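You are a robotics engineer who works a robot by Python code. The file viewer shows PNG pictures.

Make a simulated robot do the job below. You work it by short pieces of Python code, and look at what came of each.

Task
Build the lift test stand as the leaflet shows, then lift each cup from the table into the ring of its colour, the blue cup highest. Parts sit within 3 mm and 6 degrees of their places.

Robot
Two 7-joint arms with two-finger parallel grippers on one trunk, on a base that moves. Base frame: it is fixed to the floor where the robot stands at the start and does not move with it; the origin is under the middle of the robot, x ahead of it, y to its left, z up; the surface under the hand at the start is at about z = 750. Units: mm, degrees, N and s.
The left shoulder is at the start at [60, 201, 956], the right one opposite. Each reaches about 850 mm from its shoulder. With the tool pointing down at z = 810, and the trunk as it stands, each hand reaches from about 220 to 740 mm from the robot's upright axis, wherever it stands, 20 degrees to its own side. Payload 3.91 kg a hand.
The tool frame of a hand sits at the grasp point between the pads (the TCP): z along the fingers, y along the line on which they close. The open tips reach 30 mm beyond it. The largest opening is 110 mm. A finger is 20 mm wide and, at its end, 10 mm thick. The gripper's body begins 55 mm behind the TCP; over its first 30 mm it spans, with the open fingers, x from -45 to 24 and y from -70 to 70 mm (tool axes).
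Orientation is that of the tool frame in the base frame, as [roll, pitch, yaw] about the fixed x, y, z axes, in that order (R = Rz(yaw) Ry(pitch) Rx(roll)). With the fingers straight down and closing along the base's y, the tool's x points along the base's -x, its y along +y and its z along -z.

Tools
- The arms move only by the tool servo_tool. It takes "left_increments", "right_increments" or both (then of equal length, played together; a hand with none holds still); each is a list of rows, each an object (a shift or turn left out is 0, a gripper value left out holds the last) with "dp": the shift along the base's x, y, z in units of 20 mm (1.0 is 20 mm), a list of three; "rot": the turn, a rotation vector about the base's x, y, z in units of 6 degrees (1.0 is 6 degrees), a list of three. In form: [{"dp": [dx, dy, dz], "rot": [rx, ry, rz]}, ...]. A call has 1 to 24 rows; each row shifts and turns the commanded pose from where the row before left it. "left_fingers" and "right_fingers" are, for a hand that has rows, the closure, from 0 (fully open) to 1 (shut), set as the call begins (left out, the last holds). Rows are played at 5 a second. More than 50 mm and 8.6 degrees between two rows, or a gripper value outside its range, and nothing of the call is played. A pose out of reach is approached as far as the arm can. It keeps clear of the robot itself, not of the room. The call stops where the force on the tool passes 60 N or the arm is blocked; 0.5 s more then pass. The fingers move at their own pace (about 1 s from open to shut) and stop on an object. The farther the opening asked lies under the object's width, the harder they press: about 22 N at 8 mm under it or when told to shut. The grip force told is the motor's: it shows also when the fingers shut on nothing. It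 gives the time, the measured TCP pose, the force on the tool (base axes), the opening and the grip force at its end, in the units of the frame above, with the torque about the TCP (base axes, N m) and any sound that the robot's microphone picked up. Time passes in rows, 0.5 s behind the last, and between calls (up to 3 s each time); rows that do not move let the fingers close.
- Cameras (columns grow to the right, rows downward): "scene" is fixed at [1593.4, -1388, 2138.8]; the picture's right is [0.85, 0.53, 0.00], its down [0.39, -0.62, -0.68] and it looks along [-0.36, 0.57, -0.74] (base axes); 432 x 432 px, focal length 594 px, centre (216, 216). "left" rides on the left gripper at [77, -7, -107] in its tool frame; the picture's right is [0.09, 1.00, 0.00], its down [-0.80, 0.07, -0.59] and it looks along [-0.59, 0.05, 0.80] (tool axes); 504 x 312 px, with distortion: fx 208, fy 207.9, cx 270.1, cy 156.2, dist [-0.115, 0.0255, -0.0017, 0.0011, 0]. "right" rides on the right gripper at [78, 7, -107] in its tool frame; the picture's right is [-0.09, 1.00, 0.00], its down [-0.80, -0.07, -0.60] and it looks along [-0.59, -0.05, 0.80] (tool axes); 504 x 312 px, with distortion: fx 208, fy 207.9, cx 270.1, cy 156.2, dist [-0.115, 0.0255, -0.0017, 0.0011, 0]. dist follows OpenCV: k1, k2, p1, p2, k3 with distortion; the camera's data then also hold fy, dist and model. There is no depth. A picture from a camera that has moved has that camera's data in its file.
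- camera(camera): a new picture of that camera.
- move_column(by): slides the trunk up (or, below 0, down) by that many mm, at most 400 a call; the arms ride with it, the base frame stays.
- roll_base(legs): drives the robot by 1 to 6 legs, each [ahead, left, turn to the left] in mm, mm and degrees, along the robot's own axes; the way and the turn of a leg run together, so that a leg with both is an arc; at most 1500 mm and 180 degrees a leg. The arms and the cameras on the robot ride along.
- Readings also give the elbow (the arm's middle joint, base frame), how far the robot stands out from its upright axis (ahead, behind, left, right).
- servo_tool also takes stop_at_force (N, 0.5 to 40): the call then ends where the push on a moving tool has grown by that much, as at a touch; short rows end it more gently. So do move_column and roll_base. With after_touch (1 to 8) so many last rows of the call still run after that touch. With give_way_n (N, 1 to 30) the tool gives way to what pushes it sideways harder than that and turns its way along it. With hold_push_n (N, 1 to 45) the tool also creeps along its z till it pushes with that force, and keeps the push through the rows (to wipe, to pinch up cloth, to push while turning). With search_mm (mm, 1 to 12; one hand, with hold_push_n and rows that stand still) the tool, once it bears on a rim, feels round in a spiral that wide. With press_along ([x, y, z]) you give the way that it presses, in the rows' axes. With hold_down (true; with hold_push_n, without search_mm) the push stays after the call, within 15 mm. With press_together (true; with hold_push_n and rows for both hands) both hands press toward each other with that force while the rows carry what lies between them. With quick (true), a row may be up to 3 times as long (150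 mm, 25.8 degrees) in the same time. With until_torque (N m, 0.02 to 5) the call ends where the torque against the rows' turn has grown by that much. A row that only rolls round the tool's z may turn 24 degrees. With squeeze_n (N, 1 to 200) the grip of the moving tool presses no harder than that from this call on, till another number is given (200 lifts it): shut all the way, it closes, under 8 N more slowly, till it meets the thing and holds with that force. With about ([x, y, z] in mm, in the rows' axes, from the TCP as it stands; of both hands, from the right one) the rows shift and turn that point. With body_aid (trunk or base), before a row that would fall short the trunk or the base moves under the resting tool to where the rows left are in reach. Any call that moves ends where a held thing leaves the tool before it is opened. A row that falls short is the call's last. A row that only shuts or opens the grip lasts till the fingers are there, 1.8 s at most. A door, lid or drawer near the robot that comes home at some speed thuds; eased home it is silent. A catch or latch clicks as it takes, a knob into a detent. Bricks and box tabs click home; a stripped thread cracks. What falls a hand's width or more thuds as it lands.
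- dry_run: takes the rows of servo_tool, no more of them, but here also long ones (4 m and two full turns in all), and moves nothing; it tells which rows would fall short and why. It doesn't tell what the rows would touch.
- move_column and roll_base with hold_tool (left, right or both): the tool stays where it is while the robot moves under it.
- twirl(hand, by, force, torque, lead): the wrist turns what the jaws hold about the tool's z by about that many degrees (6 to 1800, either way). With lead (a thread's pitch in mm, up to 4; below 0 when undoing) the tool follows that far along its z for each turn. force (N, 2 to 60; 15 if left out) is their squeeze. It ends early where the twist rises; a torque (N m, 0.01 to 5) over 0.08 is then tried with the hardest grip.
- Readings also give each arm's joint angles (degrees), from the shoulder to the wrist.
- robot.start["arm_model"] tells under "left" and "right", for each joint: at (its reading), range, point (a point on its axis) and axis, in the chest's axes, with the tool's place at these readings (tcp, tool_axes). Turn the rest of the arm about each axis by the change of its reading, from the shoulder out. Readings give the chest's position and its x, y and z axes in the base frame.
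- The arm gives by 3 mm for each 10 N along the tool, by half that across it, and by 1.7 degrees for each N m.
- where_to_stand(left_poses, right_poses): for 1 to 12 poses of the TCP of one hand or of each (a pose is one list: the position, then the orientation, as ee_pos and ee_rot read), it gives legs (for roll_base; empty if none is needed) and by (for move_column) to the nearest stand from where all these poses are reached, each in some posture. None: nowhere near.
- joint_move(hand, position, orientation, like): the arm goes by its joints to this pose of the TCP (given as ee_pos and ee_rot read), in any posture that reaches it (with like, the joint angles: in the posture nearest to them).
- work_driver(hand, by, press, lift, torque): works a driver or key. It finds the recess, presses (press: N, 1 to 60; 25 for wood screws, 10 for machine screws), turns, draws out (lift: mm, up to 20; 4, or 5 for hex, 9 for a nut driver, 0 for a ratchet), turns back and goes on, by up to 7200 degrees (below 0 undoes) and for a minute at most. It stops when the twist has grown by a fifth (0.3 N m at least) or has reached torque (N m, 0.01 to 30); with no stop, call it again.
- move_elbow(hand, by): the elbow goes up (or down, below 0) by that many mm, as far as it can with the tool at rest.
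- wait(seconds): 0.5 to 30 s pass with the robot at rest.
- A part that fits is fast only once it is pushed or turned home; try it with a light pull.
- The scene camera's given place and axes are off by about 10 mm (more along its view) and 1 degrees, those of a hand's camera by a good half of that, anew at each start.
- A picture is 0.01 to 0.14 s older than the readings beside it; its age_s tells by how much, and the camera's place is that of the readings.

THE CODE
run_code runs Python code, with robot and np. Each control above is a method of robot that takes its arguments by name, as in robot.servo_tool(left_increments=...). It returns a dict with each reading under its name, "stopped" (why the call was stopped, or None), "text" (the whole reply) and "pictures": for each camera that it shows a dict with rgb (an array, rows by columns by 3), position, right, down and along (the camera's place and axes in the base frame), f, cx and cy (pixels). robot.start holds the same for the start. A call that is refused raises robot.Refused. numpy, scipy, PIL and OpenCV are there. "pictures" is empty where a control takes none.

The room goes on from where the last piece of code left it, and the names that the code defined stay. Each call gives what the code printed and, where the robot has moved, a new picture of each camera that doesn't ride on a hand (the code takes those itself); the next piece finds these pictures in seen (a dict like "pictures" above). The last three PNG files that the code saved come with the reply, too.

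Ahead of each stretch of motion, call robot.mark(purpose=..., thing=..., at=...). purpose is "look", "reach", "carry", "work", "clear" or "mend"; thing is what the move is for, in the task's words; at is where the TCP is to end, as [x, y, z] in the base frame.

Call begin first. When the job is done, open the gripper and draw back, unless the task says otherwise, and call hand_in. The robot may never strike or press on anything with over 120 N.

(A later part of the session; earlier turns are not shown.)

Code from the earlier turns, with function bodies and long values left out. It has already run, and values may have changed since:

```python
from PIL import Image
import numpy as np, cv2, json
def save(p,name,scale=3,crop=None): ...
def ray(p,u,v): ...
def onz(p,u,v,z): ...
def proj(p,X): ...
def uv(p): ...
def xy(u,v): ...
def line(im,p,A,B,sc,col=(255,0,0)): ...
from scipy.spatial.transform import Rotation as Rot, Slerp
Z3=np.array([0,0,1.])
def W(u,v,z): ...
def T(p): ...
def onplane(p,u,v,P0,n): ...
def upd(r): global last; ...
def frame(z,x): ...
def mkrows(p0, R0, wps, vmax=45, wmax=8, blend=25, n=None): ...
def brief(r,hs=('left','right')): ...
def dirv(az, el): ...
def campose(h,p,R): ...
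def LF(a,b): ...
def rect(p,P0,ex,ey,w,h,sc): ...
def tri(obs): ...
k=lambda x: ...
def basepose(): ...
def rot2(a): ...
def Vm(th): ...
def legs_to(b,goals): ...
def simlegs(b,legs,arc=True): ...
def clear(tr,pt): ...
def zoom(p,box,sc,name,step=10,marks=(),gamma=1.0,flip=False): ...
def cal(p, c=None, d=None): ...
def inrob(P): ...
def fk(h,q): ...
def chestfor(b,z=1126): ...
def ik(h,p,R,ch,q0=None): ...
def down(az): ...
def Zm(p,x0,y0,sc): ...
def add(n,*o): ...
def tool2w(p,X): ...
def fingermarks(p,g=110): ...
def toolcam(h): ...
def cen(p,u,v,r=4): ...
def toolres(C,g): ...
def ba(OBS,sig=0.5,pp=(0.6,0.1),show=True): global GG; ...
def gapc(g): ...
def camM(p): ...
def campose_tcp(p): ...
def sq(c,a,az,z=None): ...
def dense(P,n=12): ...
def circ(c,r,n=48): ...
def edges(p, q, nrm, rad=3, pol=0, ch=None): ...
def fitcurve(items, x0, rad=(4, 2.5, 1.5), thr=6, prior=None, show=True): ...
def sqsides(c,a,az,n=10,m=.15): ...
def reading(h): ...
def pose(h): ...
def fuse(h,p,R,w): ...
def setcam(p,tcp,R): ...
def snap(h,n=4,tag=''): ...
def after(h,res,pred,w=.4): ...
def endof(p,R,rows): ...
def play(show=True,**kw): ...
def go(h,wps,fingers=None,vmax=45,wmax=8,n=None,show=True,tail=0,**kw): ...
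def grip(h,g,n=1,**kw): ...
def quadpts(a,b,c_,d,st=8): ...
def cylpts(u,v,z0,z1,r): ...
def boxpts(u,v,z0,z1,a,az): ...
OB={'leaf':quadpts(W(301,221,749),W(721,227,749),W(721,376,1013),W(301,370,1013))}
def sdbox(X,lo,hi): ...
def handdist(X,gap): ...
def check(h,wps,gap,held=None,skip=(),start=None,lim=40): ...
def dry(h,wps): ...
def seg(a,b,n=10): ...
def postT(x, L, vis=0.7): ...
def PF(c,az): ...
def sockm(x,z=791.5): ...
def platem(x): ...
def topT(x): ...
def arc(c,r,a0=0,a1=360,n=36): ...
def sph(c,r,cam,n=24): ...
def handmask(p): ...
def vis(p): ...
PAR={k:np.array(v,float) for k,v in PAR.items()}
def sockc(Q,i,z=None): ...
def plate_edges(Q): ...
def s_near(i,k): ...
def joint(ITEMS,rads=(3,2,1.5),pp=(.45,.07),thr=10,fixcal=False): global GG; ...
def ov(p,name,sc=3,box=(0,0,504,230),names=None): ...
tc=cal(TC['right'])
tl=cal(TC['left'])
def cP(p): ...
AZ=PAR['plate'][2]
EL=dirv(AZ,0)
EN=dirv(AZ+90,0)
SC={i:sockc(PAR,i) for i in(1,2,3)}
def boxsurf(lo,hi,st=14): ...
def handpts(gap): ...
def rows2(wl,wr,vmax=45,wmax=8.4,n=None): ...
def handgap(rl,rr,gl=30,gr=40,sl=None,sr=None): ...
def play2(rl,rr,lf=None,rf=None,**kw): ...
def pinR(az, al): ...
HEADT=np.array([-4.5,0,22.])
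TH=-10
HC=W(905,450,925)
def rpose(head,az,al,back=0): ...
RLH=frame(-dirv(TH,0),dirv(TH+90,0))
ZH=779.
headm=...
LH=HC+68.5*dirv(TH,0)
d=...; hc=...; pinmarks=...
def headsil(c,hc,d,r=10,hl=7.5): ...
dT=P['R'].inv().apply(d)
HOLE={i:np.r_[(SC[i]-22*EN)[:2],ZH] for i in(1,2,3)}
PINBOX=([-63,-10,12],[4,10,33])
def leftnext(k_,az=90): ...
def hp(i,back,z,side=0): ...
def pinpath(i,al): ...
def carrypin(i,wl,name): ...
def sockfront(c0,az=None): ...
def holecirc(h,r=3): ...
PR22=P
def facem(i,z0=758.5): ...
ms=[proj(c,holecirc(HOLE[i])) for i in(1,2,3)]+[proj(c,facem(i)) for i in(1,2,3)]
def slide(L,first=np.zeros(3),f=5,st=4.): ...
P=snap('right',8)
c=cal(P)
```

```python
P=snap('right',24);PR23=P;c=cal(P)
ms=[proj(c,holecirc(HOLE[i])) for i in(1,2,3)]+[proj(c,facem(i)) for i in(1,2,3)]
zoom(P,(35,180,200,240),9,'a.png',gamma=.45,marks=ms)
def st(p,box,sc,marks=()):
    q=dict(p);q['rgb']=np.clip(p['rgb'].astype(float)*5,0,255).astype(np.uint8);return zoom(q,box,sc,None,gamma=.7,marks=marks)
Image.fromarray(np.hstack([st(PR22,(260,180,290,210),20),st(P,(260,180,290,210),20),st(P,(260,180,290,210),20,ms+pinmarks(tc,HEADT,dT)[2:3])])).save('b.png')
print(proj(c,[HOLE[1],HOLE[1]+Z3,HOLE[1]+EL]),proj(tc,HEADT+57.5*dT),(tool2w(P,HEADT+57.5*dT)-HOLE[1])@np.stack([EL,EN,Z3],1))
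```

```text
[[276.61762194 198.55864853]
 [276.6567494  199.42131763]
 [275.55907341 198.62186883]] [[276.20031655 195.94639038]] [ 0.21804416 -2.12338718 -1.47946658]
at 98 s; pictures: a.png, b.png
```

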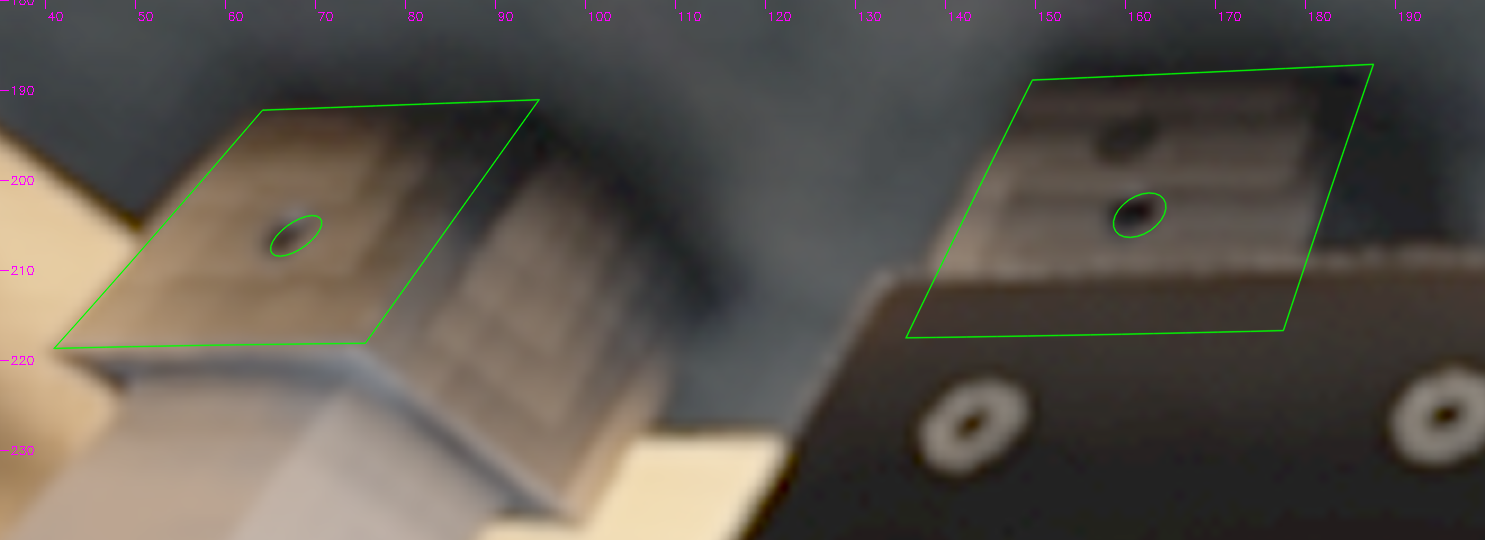

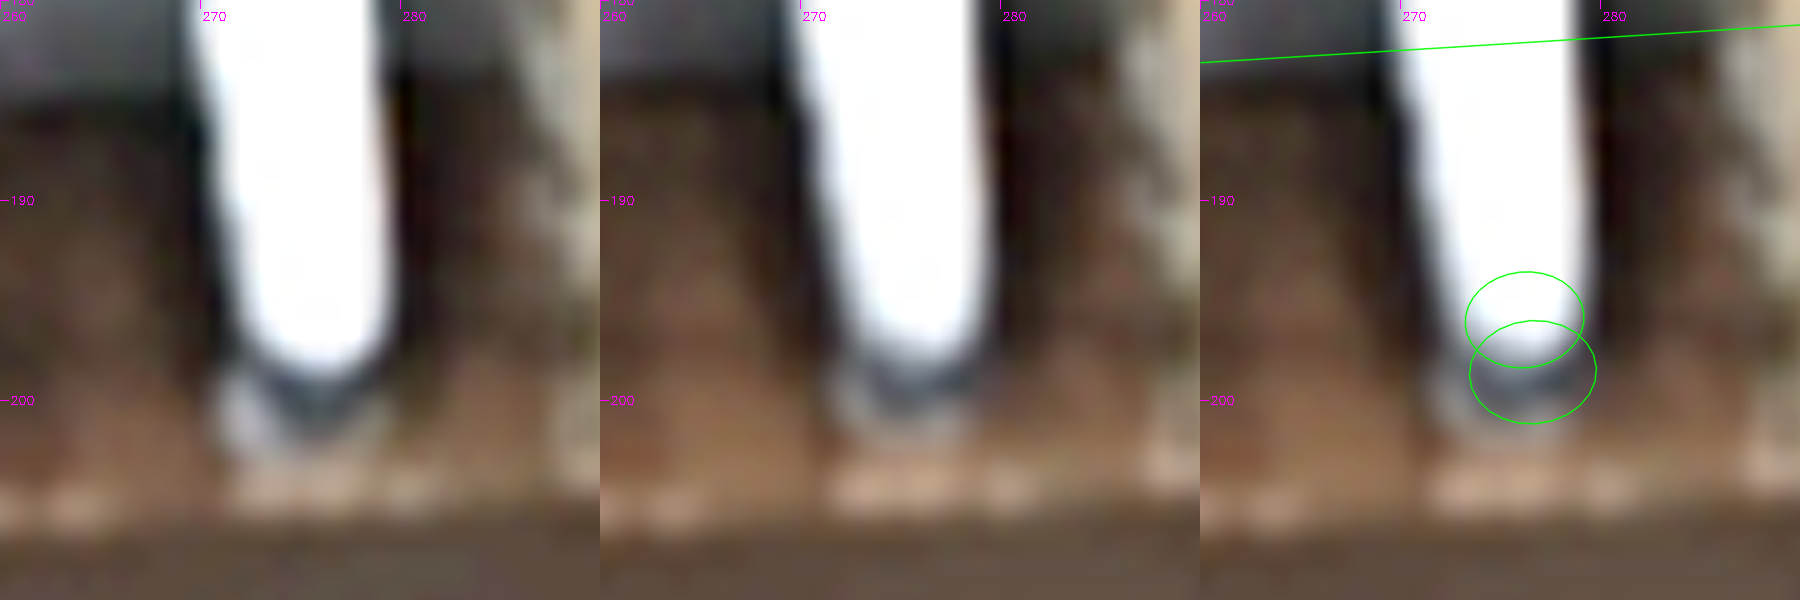

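```python
rows=[{'dp':((-2*EN+1.2*Z3)/20).tolist()},{'dp':((1.4*Z3+.3*EL)/20).tolist()},{'dp':(1.5*EN/20).tolist()}]+[{'dp':(EN*3/20).tolist()}]*3+[{'dp':(EN*4.5/20).tolist()}]*11
p0=pose('right')[0];r_=play(right_increments=rows,stop_at_force=6);B3=np.stack([EL,EN,Z3],1)
print('went',((reading('right')[0]-p0)@B3).round(1),'force',(np.array(r_['right_force'])@B3).round(1))
P=snap('right',8);PR24=P;c=cal(P)
zoom(P,(215,105,330,215),11,'a.png',gamma=.5,marks=[proj(c,facem(1))]+pinmarks(tc,HEADT,dT)[:2]);print((tool2w(P,HEADT+7.5*dT)-HOLE[1])@B3)
```

```text
off [-2.5 -7.3  1.7]t 101.8 stopped: stopped in row 17 (right hand): the force on the tool changed by as much as was asked; the commanded pose now lies on the row's line, as far along as the tool got
  right [829.5, -14.0, 803.5] [-180.0, 5.6, -101.1] uvz [460.1 529.4 803.5] F [-2.4, -1.8, 1.0] M [-0.03, 0.07, -0.02] gap 18.5 g 22.3 
    q [39.9, 57.1, -34.4, 69.6, 17.9, 44.3, 104.7] elb [ 670.  573. 1238.]
  | right joints allow a turn about the tool's z of: [80.0, -320.0]
  | stops so far: 1
  | stopped in row 17 (right hand): the force on the tool changed by as much as was asked; the commanded pose now lies on the row's line, as far along as the tool got
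went [-0.7 50.3  4.3] force [-2.  -2.2  1. ]
[ 0.47270182 -1.93782608  2.5609052 ]
at 102 s; pictures: scene, a.png
```

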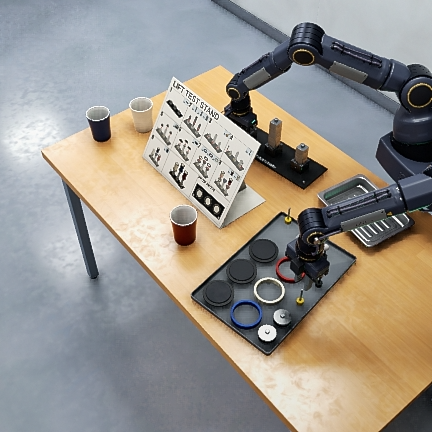

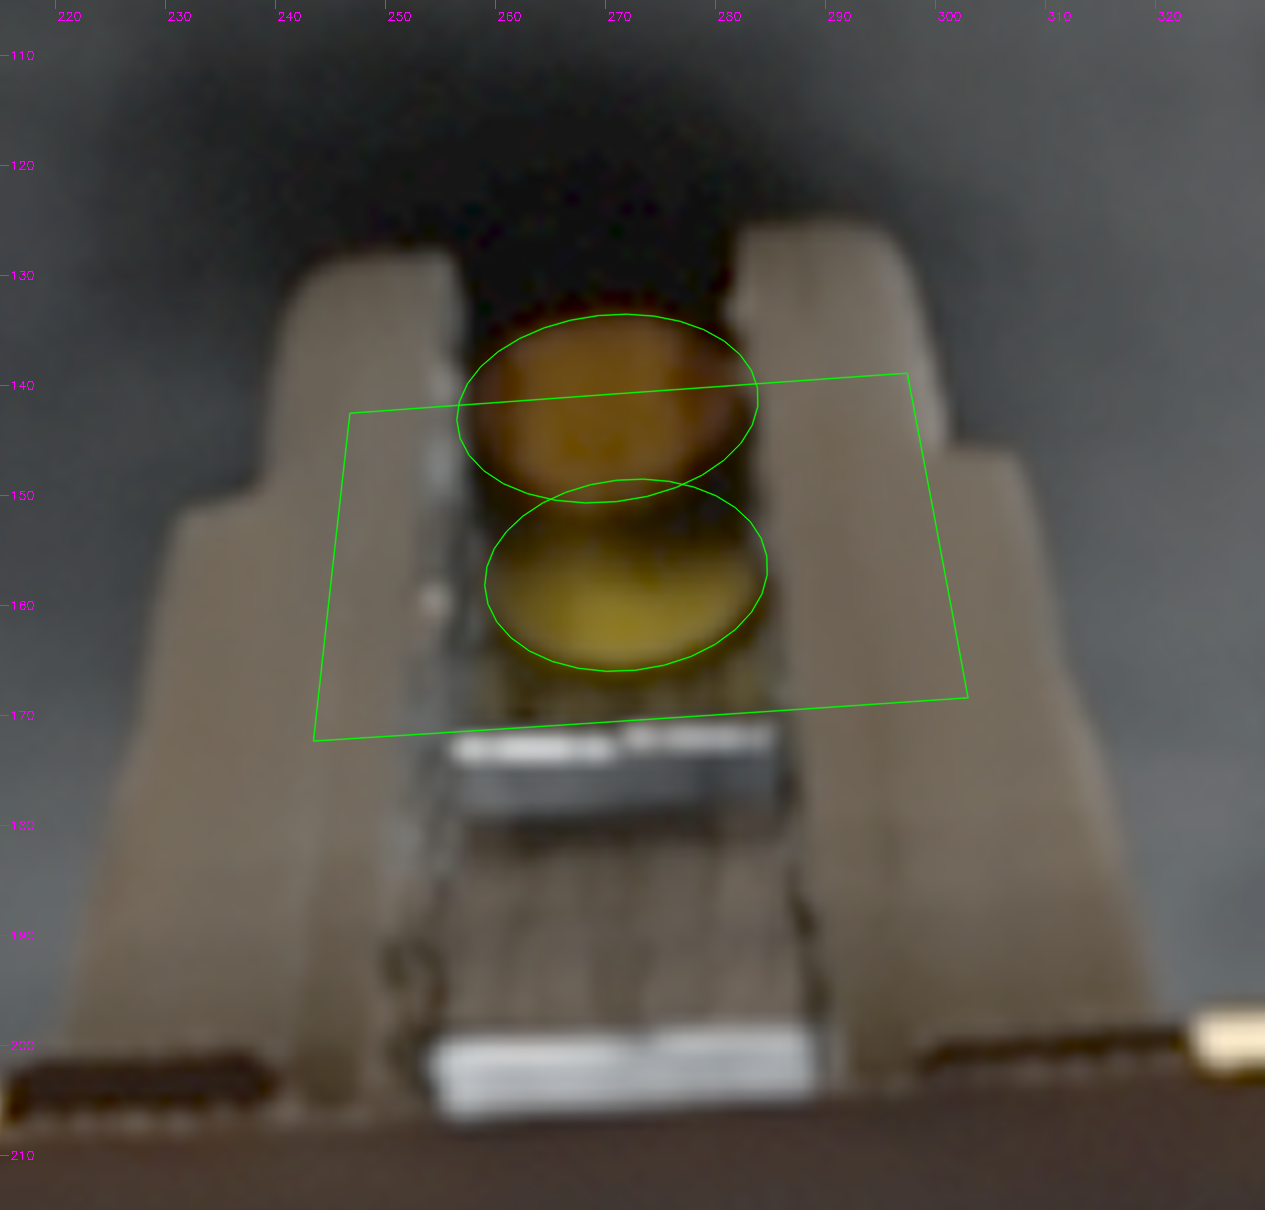

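```python
def pinseen(k_):
    P=snap('left');c=cal(P);pp=PAR[k_]
    x=fitcurve([(P,c,headm,1,(1,0,0))],[pp[0],pp[1],9.7],rad=(4,2,1.5));assert np.linalg.norm(x[:2]-pp)<3
    return P,x
PL10,x=pinseen('p3')
def backpath(i):
    u_=T(HOLE[i])[0]
    return [rpose(hp(i,30,812),AZ+90,6),rpose(hp(i,48,870),-240,6),rpose(hp(i,55,930,15),-205,6)],[rpose(W(850+(u_+25-850)*.55,495,985),TH-120,6),rpose(W(860,465,995),TH-40,6),rpose(HC,TH,6,back=65)]
b1_,b2_=backpath(1);check('right',b1_+b2_,32)
robot.mark(purpose='clear',thing='first pin',at=b1_[-1][0].tolist())
rl=mkrows(*pose('left'),[(W(x[0],x[1],826),down(90))],25);r_=play2(rl,[{'dp':[0,0,0]}]*len(rl),lf=18,rf=32)
assert r_['right_finger_gap']>28
rr=mkrows(*pose('right'),b1_,45,8.4);r_=play2([{'dp':[0,0,0]}]*len(rr),rr,lf=0)
assert 2<r_['left_finger_gap']<8
PL11=snap('left');P=snap('right');PR25=P;del OB['p3']
save(P,'a.png',2.5);zoom(PL11,(220,60,320,170),7,'b.png',gamma=.7,marks=pinmarks(tl,np.array([0,0,66.5]),-Z3))
```

```text
fit [1070.44  232.      9.92] n [22] med 0.15
clearance {('s1', 'fing'): (3, [461.0, 529.0, 803.0]), ('leaf', 'cam'): (9, [468.0, 492.0, 893.0]), ('post1', 'fing'): (12, [461.0, 529.0, 803.0]), ('post2', 'body'): (28, [461.0, 529.0, 803.0]), ('leaf', 'body'): (38, [488.0, 490.0, 952.0]), ('post1', 'body'): (38, [461.0, 529.0, 803.0])}
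  off [-0.2 -0.1  0.9]  off [0.1 0.6 0.1]t 103.8 stopped: None
  left [1306.6, -496.9, 826.9] [-179.9, 0.0, 70.5] uvz [1070.2  231.9  826.9] F [0.8, -0.3, -0.1] M [-0.01, -0.05, 0.0] gap 17.6 g 0.0 
    q [-15.7, 86.9, 8.4, 39.8, -31.1, 63.1, 33.3] elb [1225.  467. 1171.]
  right [830.0, -13.6, 803.2] [-180.0, 5.6, -101.0] uvz [460.4 529.9 803.2] F [-0.1, 0.2, -0.7] M [0.02, -0.02, 0.0] gap 32.2 g 0.1 
    q [39.9, 57.1, -34.5, 69.7, 17.9, 44.3, 104.7] elb [ 670.  573. 1238.]
  | left joints allow a turn about the tool's z of: [210.0, -150.0]
  | right joints allow a turn about the tool's z of: [80.0, -320.0]
  | stops so far: 1
  off [-0.2  0.1  0.6]  off [ 0.3 -0.3 -0.3]t 106.2 stopped: None
  left [1306.6, -496.7, 826.8] [-180.0, -0.1, 70.5] uvz [1070.2  232.   826.8] F [0.5, 0.1, -0.3] M [0.01, -0.05, -0.03] gap 4.7 g 22.1 
    q [-15.7, 87.0, 8.4, 39.6, -31.1, 63.2, 33.3] elb [1225.  467. 1171.]
  right [841.6, -60.2, 951.1] [-179.8, 6.3, -44.3] uvz [486.8 489.8 951.1] F [0.4, 0.6, -1.0] M [-0.03, -0.02, 0.01] gap 32.2 g 0.1 
    q [30.5, 36.4, -29.6, 78.5, -0.8, 49.5, 63.5] elb [ 714.  622. 1346.]
  | left joints allow a turn about the tool's z of: [210.0, -150.0]
  | right joints allow a turn about the tool's z of: [140.0, -260.0]
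  | stops so far: 1
at 106 s; pictures: scene, a.png, b.png
```

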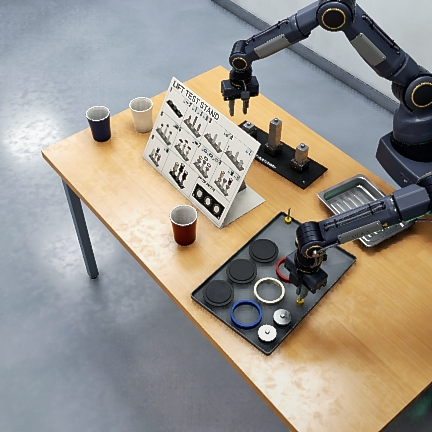

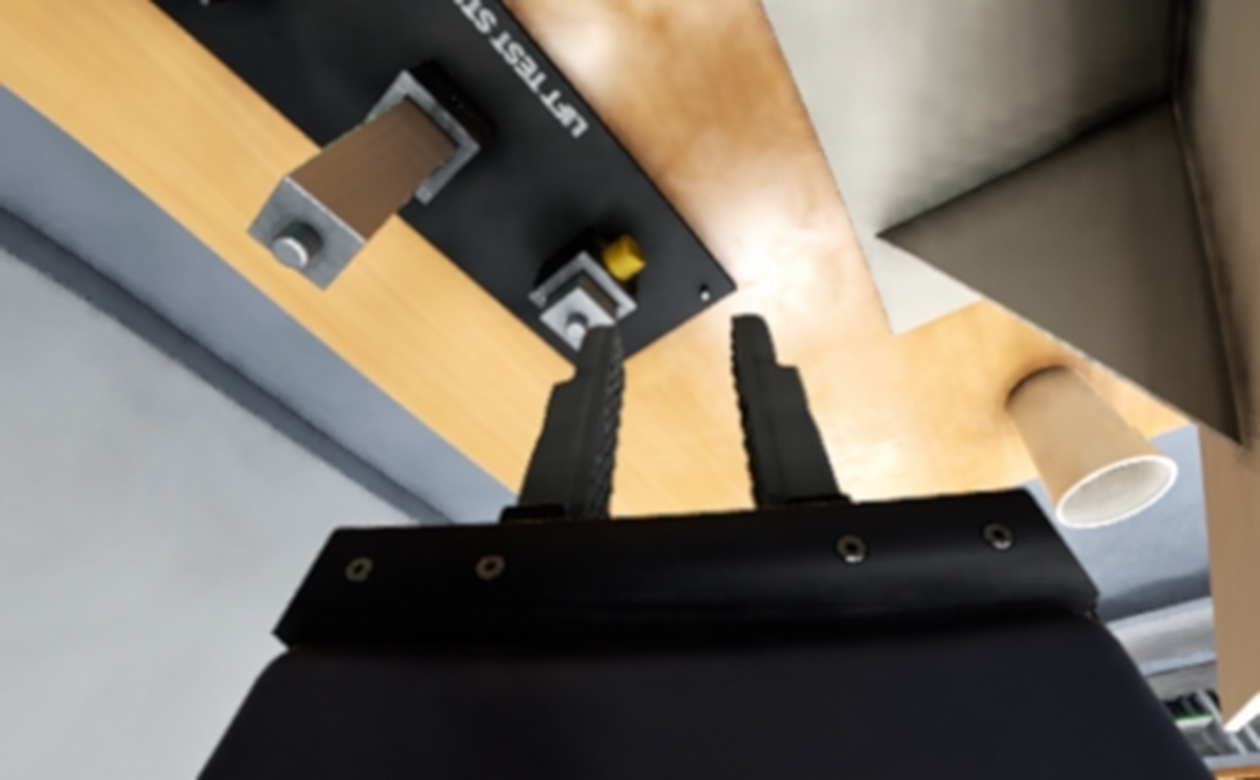

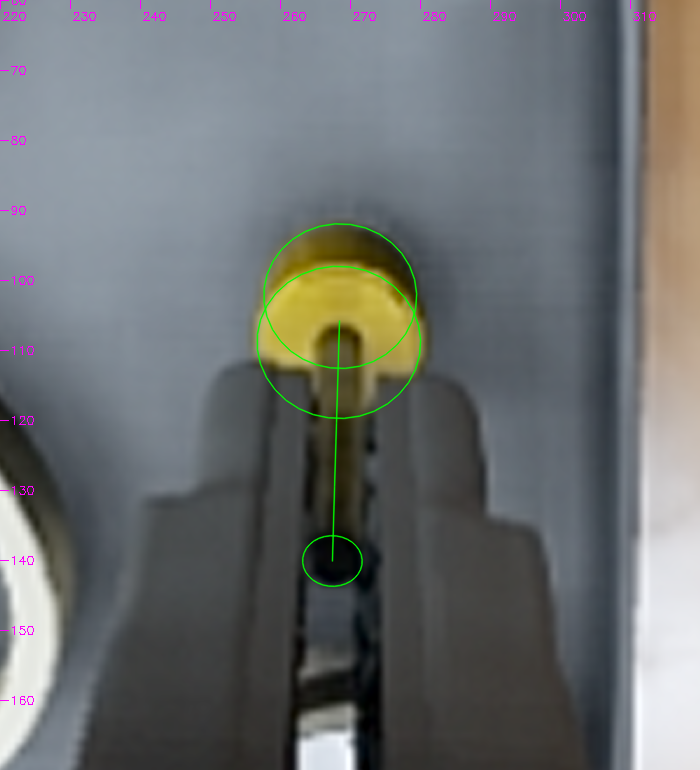

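```python
OB['pin1']=cylpts(*T(HOLE[1]-7.5*EN)[:2],769,789,11)
c=cal(P);zoom(P,(205,80,305,150),12,'c.png',gamma=.6,marks=pinmarks(c,HOLE[1]-7.5*EN,EN)[:2]+[proj(c,facem(1))])
def topass(b2_,name):
    global hc,d
    p0,R0=pose('left');Rm=Slerp([0,1],Rot.concatenate([R0,RLH]));q=T(p0)
    wl=[(p0+[0,0,80],R0),(W((q[0]+972)/2+18,(q[1]+438)/2,928),Rm(.55)),(LH,RLH)]
    check('left',wl,6,held=([-10,-10,10],[10,10,76]),lim=25);check('right',b2_,32,lim=25)
    rl,rr=rows2(wl,b2_,wmax=8.5);hg=handgap(rl,rr,6,32);print(len(rl),hg);assert min(hg)>35
    t=robot.dry_run(left_increments=rl[:24],right_increments=rr[:24])['text'];print(t);assert t.startswith('every')
    robot.mark(purpose='carry',thing=name,at=LH.tolist())
    r_=play2(rl,rr);assert not r_['stopped']
    Pl=snap('left');P=snap('right');lp,lR=pose('left');hc=lp+lR.apply([0,0,66.5]);d=lR.apply([0,0,-1]);c=cal(P)
    xh=fitcurve([(P,c,lambda x:headsil(c,np.array([x[0],x[1],hc[2]]),d,9.3,7.4),1,(.5,.5,-1))],hc[:2],rad=(3,2,1.5));print(xh-hc[:2]);hc=np.r_[xh,hc[2]]
    zoom(P,(220,80,320,180),8,'b.png',gamma=.7,marks=pinmarks(c,hc,d))
topass(b2_,'second pin')
```

```text
clearance {}
clearance {}
25 [439, 422, 410, 401, 397, 395, 380, 361, 345, 330, 312, 291, 269, 249, 232, 212, 194, 168, 141, 122, 105, 89, 73, 62, 58]
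every row is in reach
  off [-0.2 -0.1 -0.4]  off [ 2.2  0.6 -0.4]t 112.1 stopped: None
  left [1283.6, -274.6, 924.7] [-91.5, -0.4, 61.1] uvz [974.9 434.  924.7] F [0.0, 0.6, -0.4] M [0.02, -0.01, 0.01] gap 4.7 g 22.6 
    q [34.8, 101.9, 58.8, 91.5, -8.1, 33.5, -19.0] elb [1460.  520.  998.]
  right [1211.3, -227.0, 1011.0] [-179.9, 6.0, 147.3] uvz [ 890.9  454.9 1011. ] F [0.1, 0.0, 0.2] M [0.02, 0.02, -0.02] gap 32.2 g 0.0 
    q [10.1, 19.8, 11.9, 115.9, -25.6, 46.4, -58.0] elb [ 775.  682. 1420.]
  | left joints allow a turn about the tool's z of: [180.0, -240.0]
  | right joints allow a turn about the tool's z of: [310.0, -150.0]
  | stops so far: 1
  off [ 0.5  0.6 -0.8]  off [ 0.3  0.  -0.7]t 112.8 stopped: None
  left [1283.1, -269.3, 924.0] [-89.8, 0.1, 61.1] uvz [972.6 438.8 924. ] F [-0.5, 0.0, 0.5] M [0.01, -0.01, -0.01] gap 4.7 g 21.8 
    q [35.5, 103.7, 59.3, 91.5, -8.2, 33.8, -20.4] elb [1455.  523.  984.]
  right [1212.4, -229.4, 1010.2] [179.9, 6.0, 150.3] uvz [ 892.7  453.  1010.2] F [-0.4, 0.1, -0.1] M [0.03, -0.02, -0.01] gap 32.2 g 0.1 
    q [10.4, 20.5, 12.5, 115.4, -25.8, 46.9, -60.6] elb [ 777.  677. 1417.]
  | left joints allow a turn about the tool's z of: [170.0, -240.0]
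  | right joints allow a turn about the tool's z of: [310.0, -140.0]
  | stops so far: 1
fit [1226.1  -237.79] n [34] med 0.14
[ 1.32694594 -0.24542819]
at 113 s; pictures: scene, c.png, b.png
```

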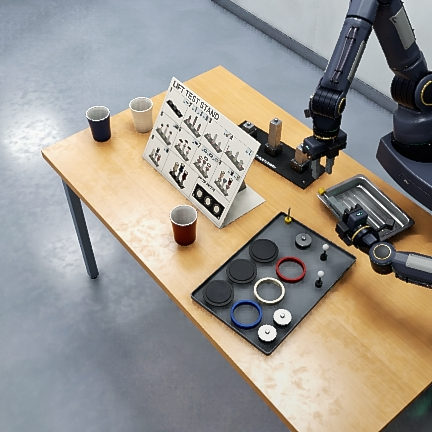

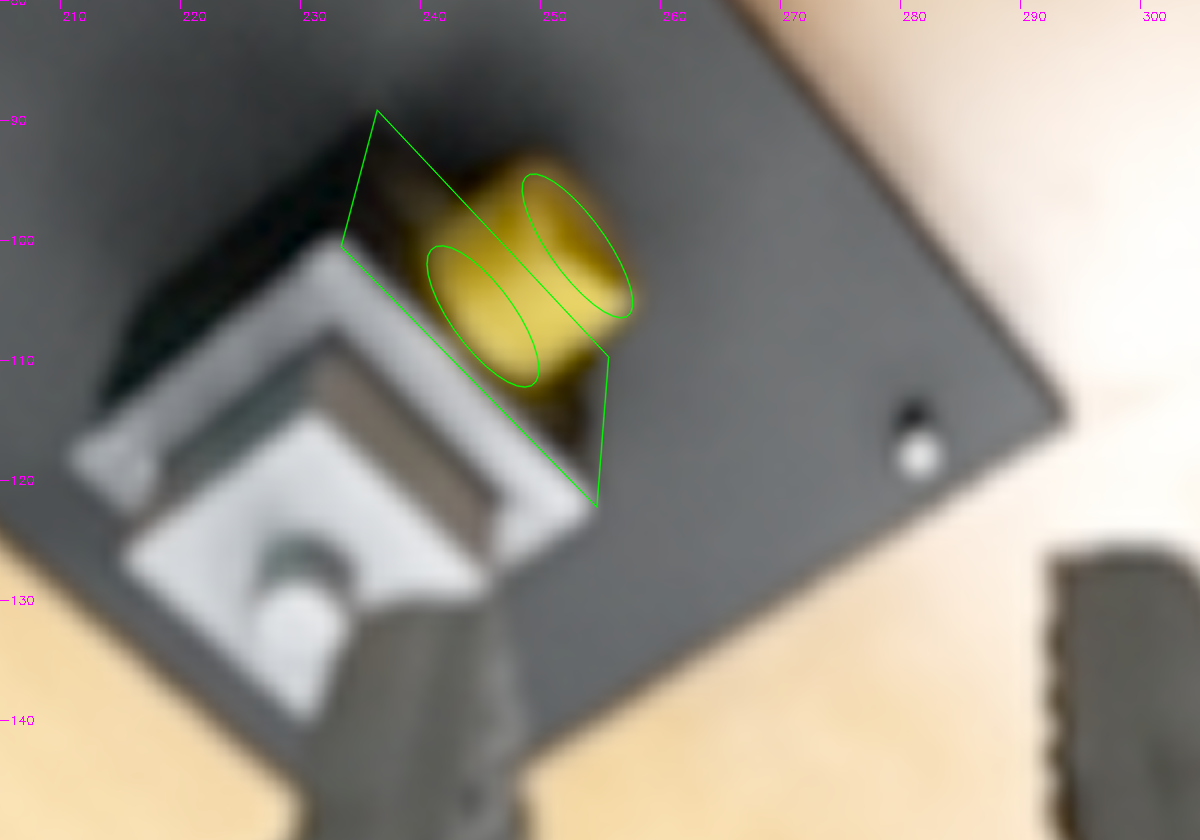

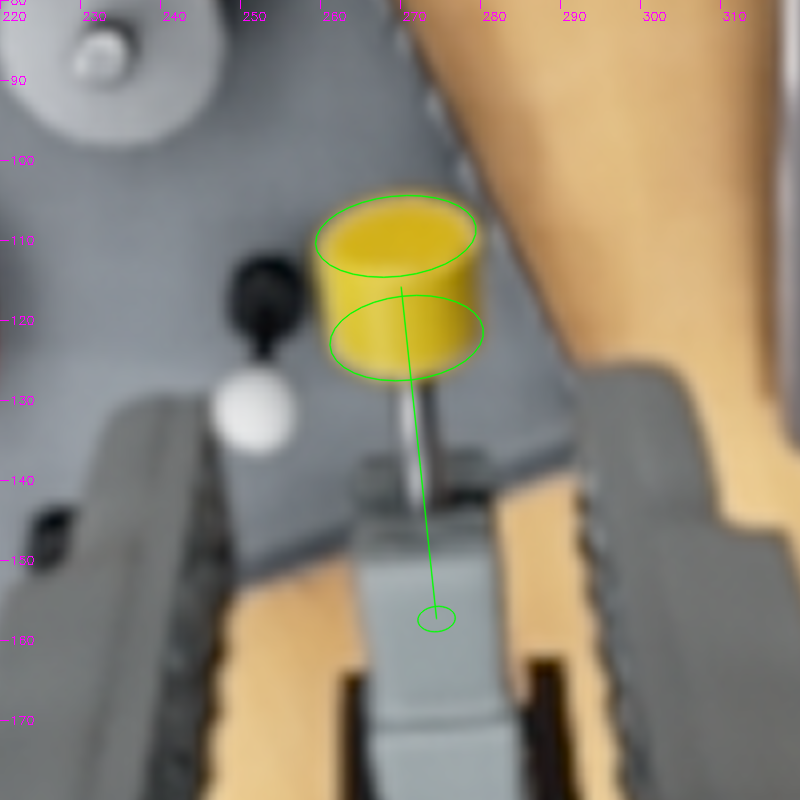

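```python
def takepin(name):
    tp,tR=rpose(hc,TH,6)
    robot.mark(purpose='reach',thing=name+"'s head",at=tp.tolist())
    go('right',[(tp,tR)],vmax=25,show=False)
    P=snap('right');dT=P['R'].inv().apply(d);zt=P['R'].inv().apply(hc-P['tcp'])[2]
    xh=fitcurve([(P,tc,lambda x:headsil(tc,np.array([x[0],x[1],zt]),dT,9.3,7.4),1,(.5,.5,-1))],HEADT[:2],rad=(3,2,1.5));print(zt)
    assert abs(xh[0]+4.5)<2.5 and abs(xh[1])<2.5
    r_=grip('right',0);assert 17<r_['right_finger_gap']<21
    grip('left',26,show=False)
    Pl=snap('left');P=snap('right')
    a=zoom(P,(230,110,310,210),8,None,gamma=.7,marks=pinmarks(tc,HEADT,dT));b=zoom(Pl,(225,60,305,160),8,None,gamma=.7,marks=pinmarks(cal(Pl),tool2w(P,HEADT),P['R'].apply(dT)))
    Image.fromarray(np.hstack([a,b])).save('c.png');return Pl,P
PL12,PR26=takepin('second pin')
_pp=pinpath
def pinpath(i,al):
    w1,w2=_pp(i,al);w2[-1]=rpose(hp(i,63.5,ZH+2.2),AZ+90,al);return w1,w2
def leftnext(k_,az=90):
    p0,R0=pose('left');pp=PAR[k_];Rm=Slerp([0,1],Rot.concatenate([R0,down(az)]))
    return [(p0+50*dirv(TH,0),R0),(W(1045,400,925),Rm(.45)),(W(1000,385,905),Rm(.9)),(W(pp[0],pp[1],872),down(az))]
wl=leftnext('p1');check('left',wl,26)
w1,w2=pinpath(2,6);rl,rr=rows2(wl,w1,wmax=8.5,n=24);print(handgap(rl,rr,26,19))
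```

```text
fit [-4.51 -0.15] n [28] med 0.1
22.002569055836904
  off [-1.  -0.8  0.5]t 115.0 stopped: None
  right [1218.7, -235.3, 946.4] [179.9, 6.4, 150.8] uvz [900.6 449.5 946.4] F [-0.5, -0.7, 0.4] M [-0.02, -0.01, -0.04] gap 18.7 g 21.7 
    q [9.6, 29.8, 8.7, 117.4, -31.8, 35.7, -56.2] elb [ 780.  627. 1390.]
  | right joints allow a turn about the tool's z of: [310.0, -140.0]
  | stops so far: 1
clearance {('p1', 'fing'): (27, [830.0, 408.0, 872.0])}
[66, 96, 108, 116, 123, 129, 136, 148, 161, 168, 170, 173, 177, 177, 178, 182, 187, 177, 155, 130, 107, 87, 74, 68]
at 116 s; pictures: scene, c.png
```

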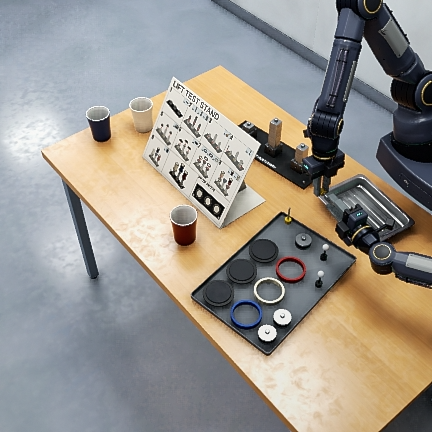

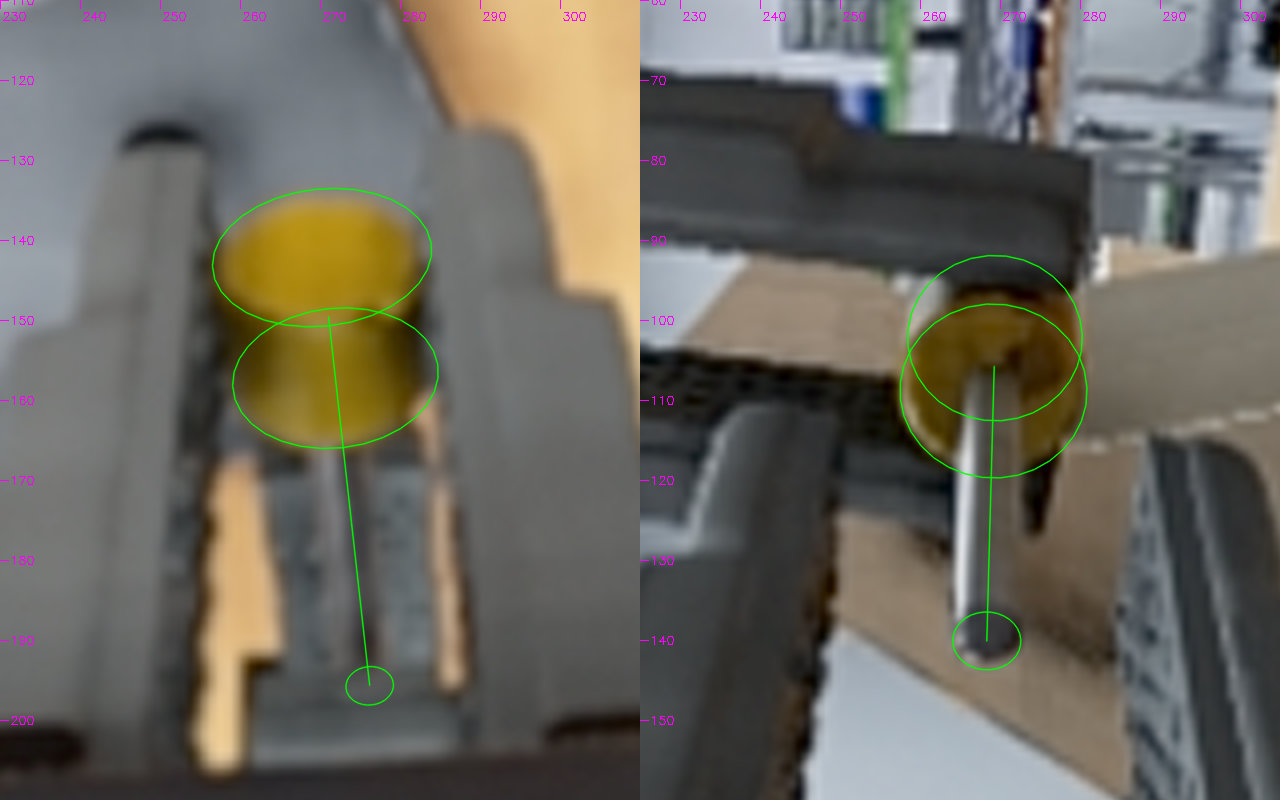

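```python
carrypin(2,wl,'second pin')
def holeview(i):
    P=snap('right',20);c=cal(P)
    ms=[proj(c,holecirc(HOLE[j])) for j in(1,2,3)]+[proj(c,facem(j)) for j in(1,2,3)]
    Image.fromarray(np.hstack([st(P,(260,180,290,210),20),zoom(P,(260,180,290,210),20,None,gamma=.5),zoom(P,(260,180,290,210),20,None,gamma=.5,marks=ms+pinmarks(tc,HEADT,dT)[2:3])])).save('b.png')
    zoom(P,(100,120,440,240),4.5,'a.png',gamma=.45,marks=ms)
    print('hole px',proj(c,HOLE[i]).round(1),'tip-hole',((tool2w(P,HEADT+57.5*dT)-HOLE[i])@B3).round(1));return P
PR27=holeview(2)
```

```text
hands 66
every row is in reach
  off [0.5 0.9 0.3]  off [ 1.5 -0.7  0.7]t 122.0 stopped: None
  left [1139.4, -250.0, 872.3] [-179.9, -0.1, 70.7] uvz [830.7 409.4 872.3] F [0.0, -0.8, 0.2] M [0.0, -0.04, 0.01] gap 25.9 g 0.1 
    q [-47.3, 90.4, 2.7, 40.5, -17.7, 65.1, 57.6] elb [1069.  565. 1212.]
  right [949.2, -93.6, 947.1] [-179.8, 6.1, -29.3] uvz [599.4 493.9 947.1] F [0.2, -0.1, 0.0] M [0.01, 0.06, 0.0] gap 18.4 g 22.0 
    q [13.1, 29.3, -36.0, 101.0, -4.9, 37.3, 60.4] elb [ 769.  632. 1389.]
  | left joints allow a turn about the tool's z of: [240.0, -120.0]
  | right joints allow a turn about the tool's z of: [160.0, -270.0]
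  | stops so far: 1
clearance {('s2', 'held'): (4, [582.0, 491.0, 804.0]), ('post2', 'held'): (13, [581.0, 492.0, 803.0]), ('rib1', 'cam'): (19, [583.0, 491.0, 810.0]), ('leaf', 'body'): (32, [594.0, 485.0, 882.0]), ('post2', 'body'): (34, [585.0, 489.0, 820.0]), ('leaf', 'wrist'): (37, [581.0, 492.0, 803.0])}
dry: every row is in reach
  off [ 0.9 -0.4 -0.7]t 124.6 stopped: None
  right [932.4, -90.2, 801.9] [179.9, 5.8, -101.7] uvz [582.4 491.6 801.9] F [-0.3, 0.5, -0.5] M [0.01, 0.01, -0.03] gap 18.4 g 22.1 
    q [19.7, 56.5, -42.2, 88.7, 26.9, 34.7, 109.0] elb [ 751.  527. 1269.]
  | right joints allow a turn about the tool's z of: [80.0, -340.0]
  | stops so far: 1
hole px [[276.7 198.6]] tip-hole [ 0.2 -6.1  1.4]
at 125 s; pictures: scene, b.png, a.png
```

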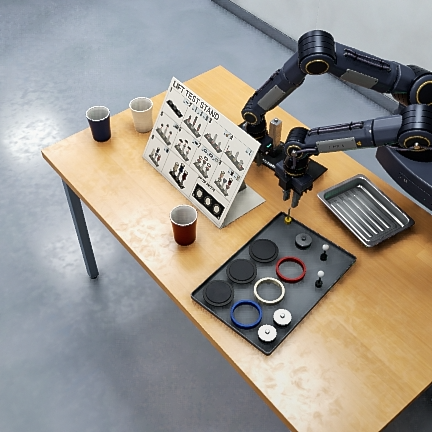

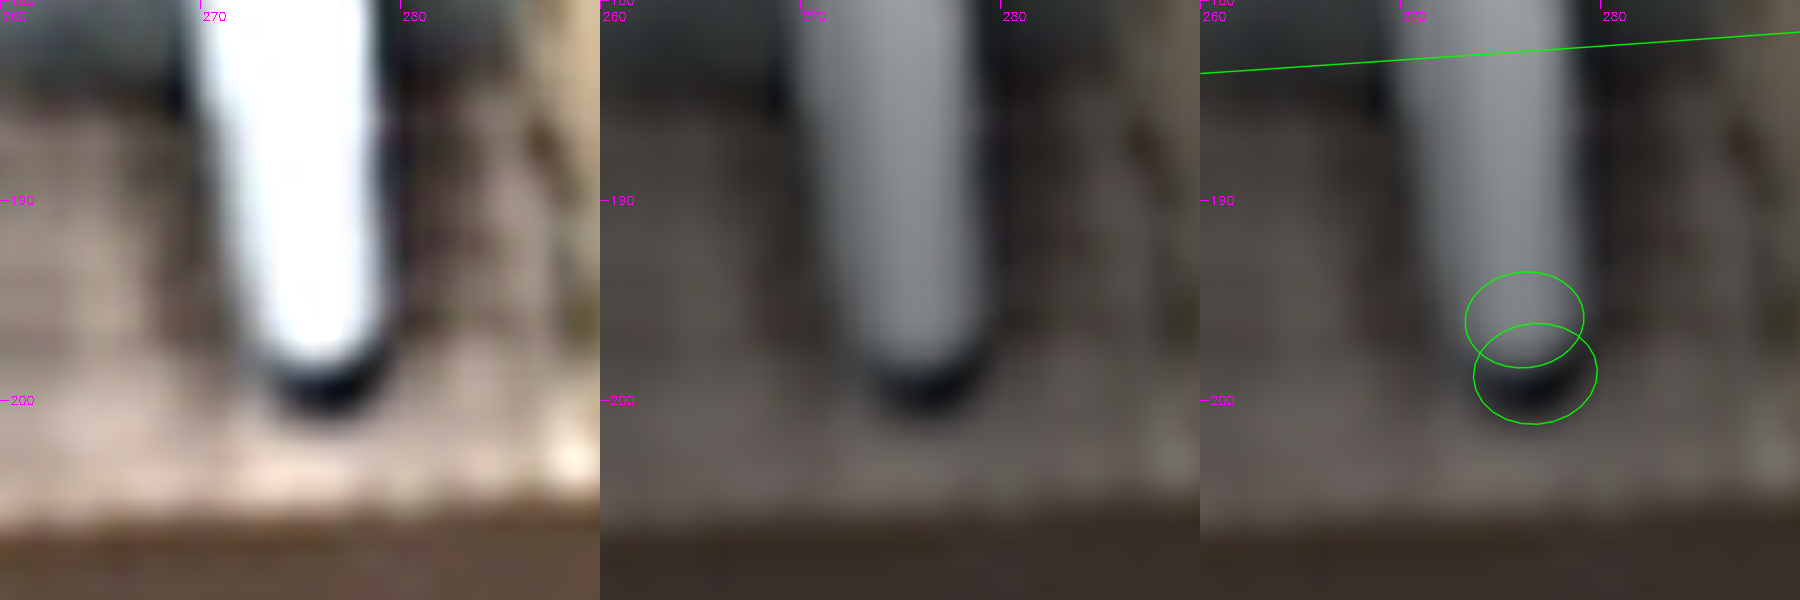

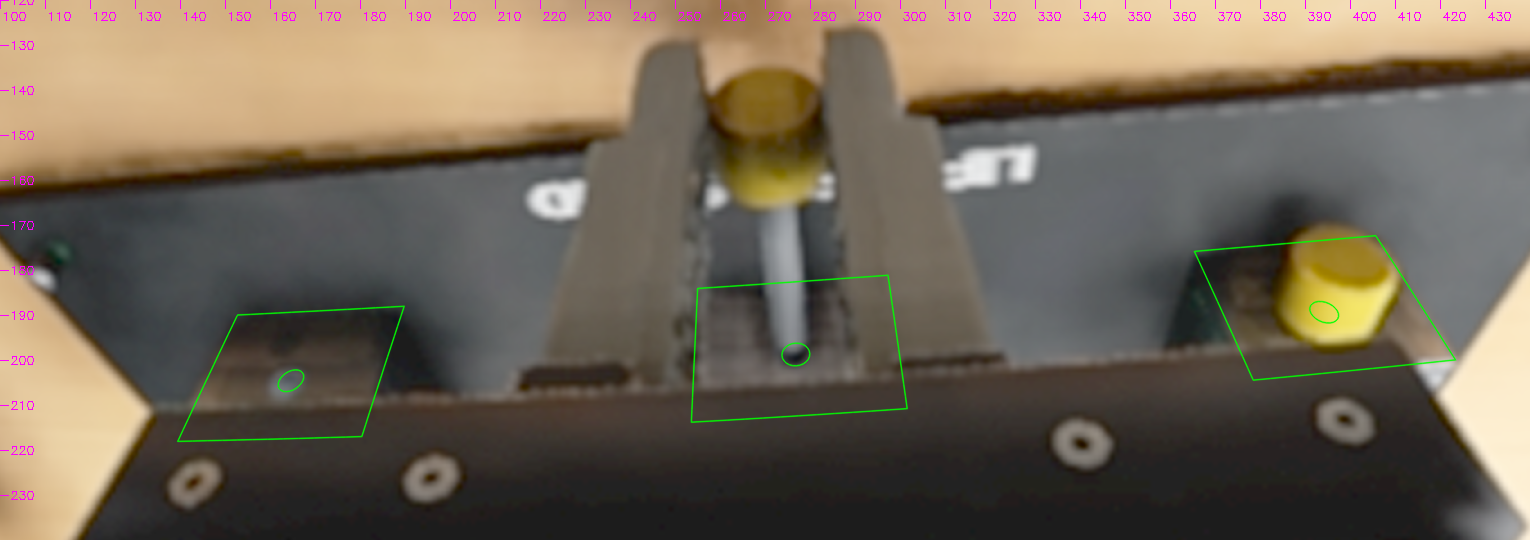

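```python
def slidein(i,name,first,goal=31.):
    p0,R0=pose('right');L=-(goal+(p0+R0.apply(HEADT)-HOLE[i])@EN)
    robot.mark(purpose='work',thing=name,at=(p0+L*EN).tolist())
    rows=[{'dp':((first+1.5*EN)/20).tolist()},{'dp':(EN*2.5/20).tolist()},{'dp':(EN*2.5/20).tolist()}];n=int(np.ceil((L-6.5)/4.5));rows+=[{'dp':(EN*(L-6.5)/n/20).tolist()}]*n
    r_=play(right_increments=rows,stop_at_force=6)
    print('aim',round(L,1),'went',((reading('right')[0]-p0)@B3).round(1),'force',(np.array(r_['right_force'])@B3).round(1))
    P=snap('right',8);c=cal(P);zoom(P,(215,105,330,215),9,'a.png',gamma=.5,marks=[proj(c,facem(i)),proj(c,holecirc(HOLE[i]))]+pinmarks(tc,HEADT,dT)[:2]);return P
PR28=slidein(2,'second pin into the middle socket',-.4*EL)
save(snap('scene'),'b.png',8,(225,70,345,190))
```

```text
off [ 1.4 -0.1  0.3]t 126.7 stopped: None
  right [939.2, -58.0, 802.3] [179.8, 5.8, -101.5] uvz [578.2 524.2 802.3] F [-0.5, -0.2, 1.5] M [0.05, 0.02, 0.07] gap 18.4 g 22.5 
    q [22.4, 53.8, -41.3, 93.4, 27.0, 31.1, 104.5] elb [ 738.  542. 1279.]
  | right joints allow a turn about the tool's z of: [90.0, -340.0]
  | stops so far: 1
aim 32.6 went [ 1.  32.8  0.3] force [-0.5 -0.3  1.5]
at 127 s; pictures: scene, a.png, b.png
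```

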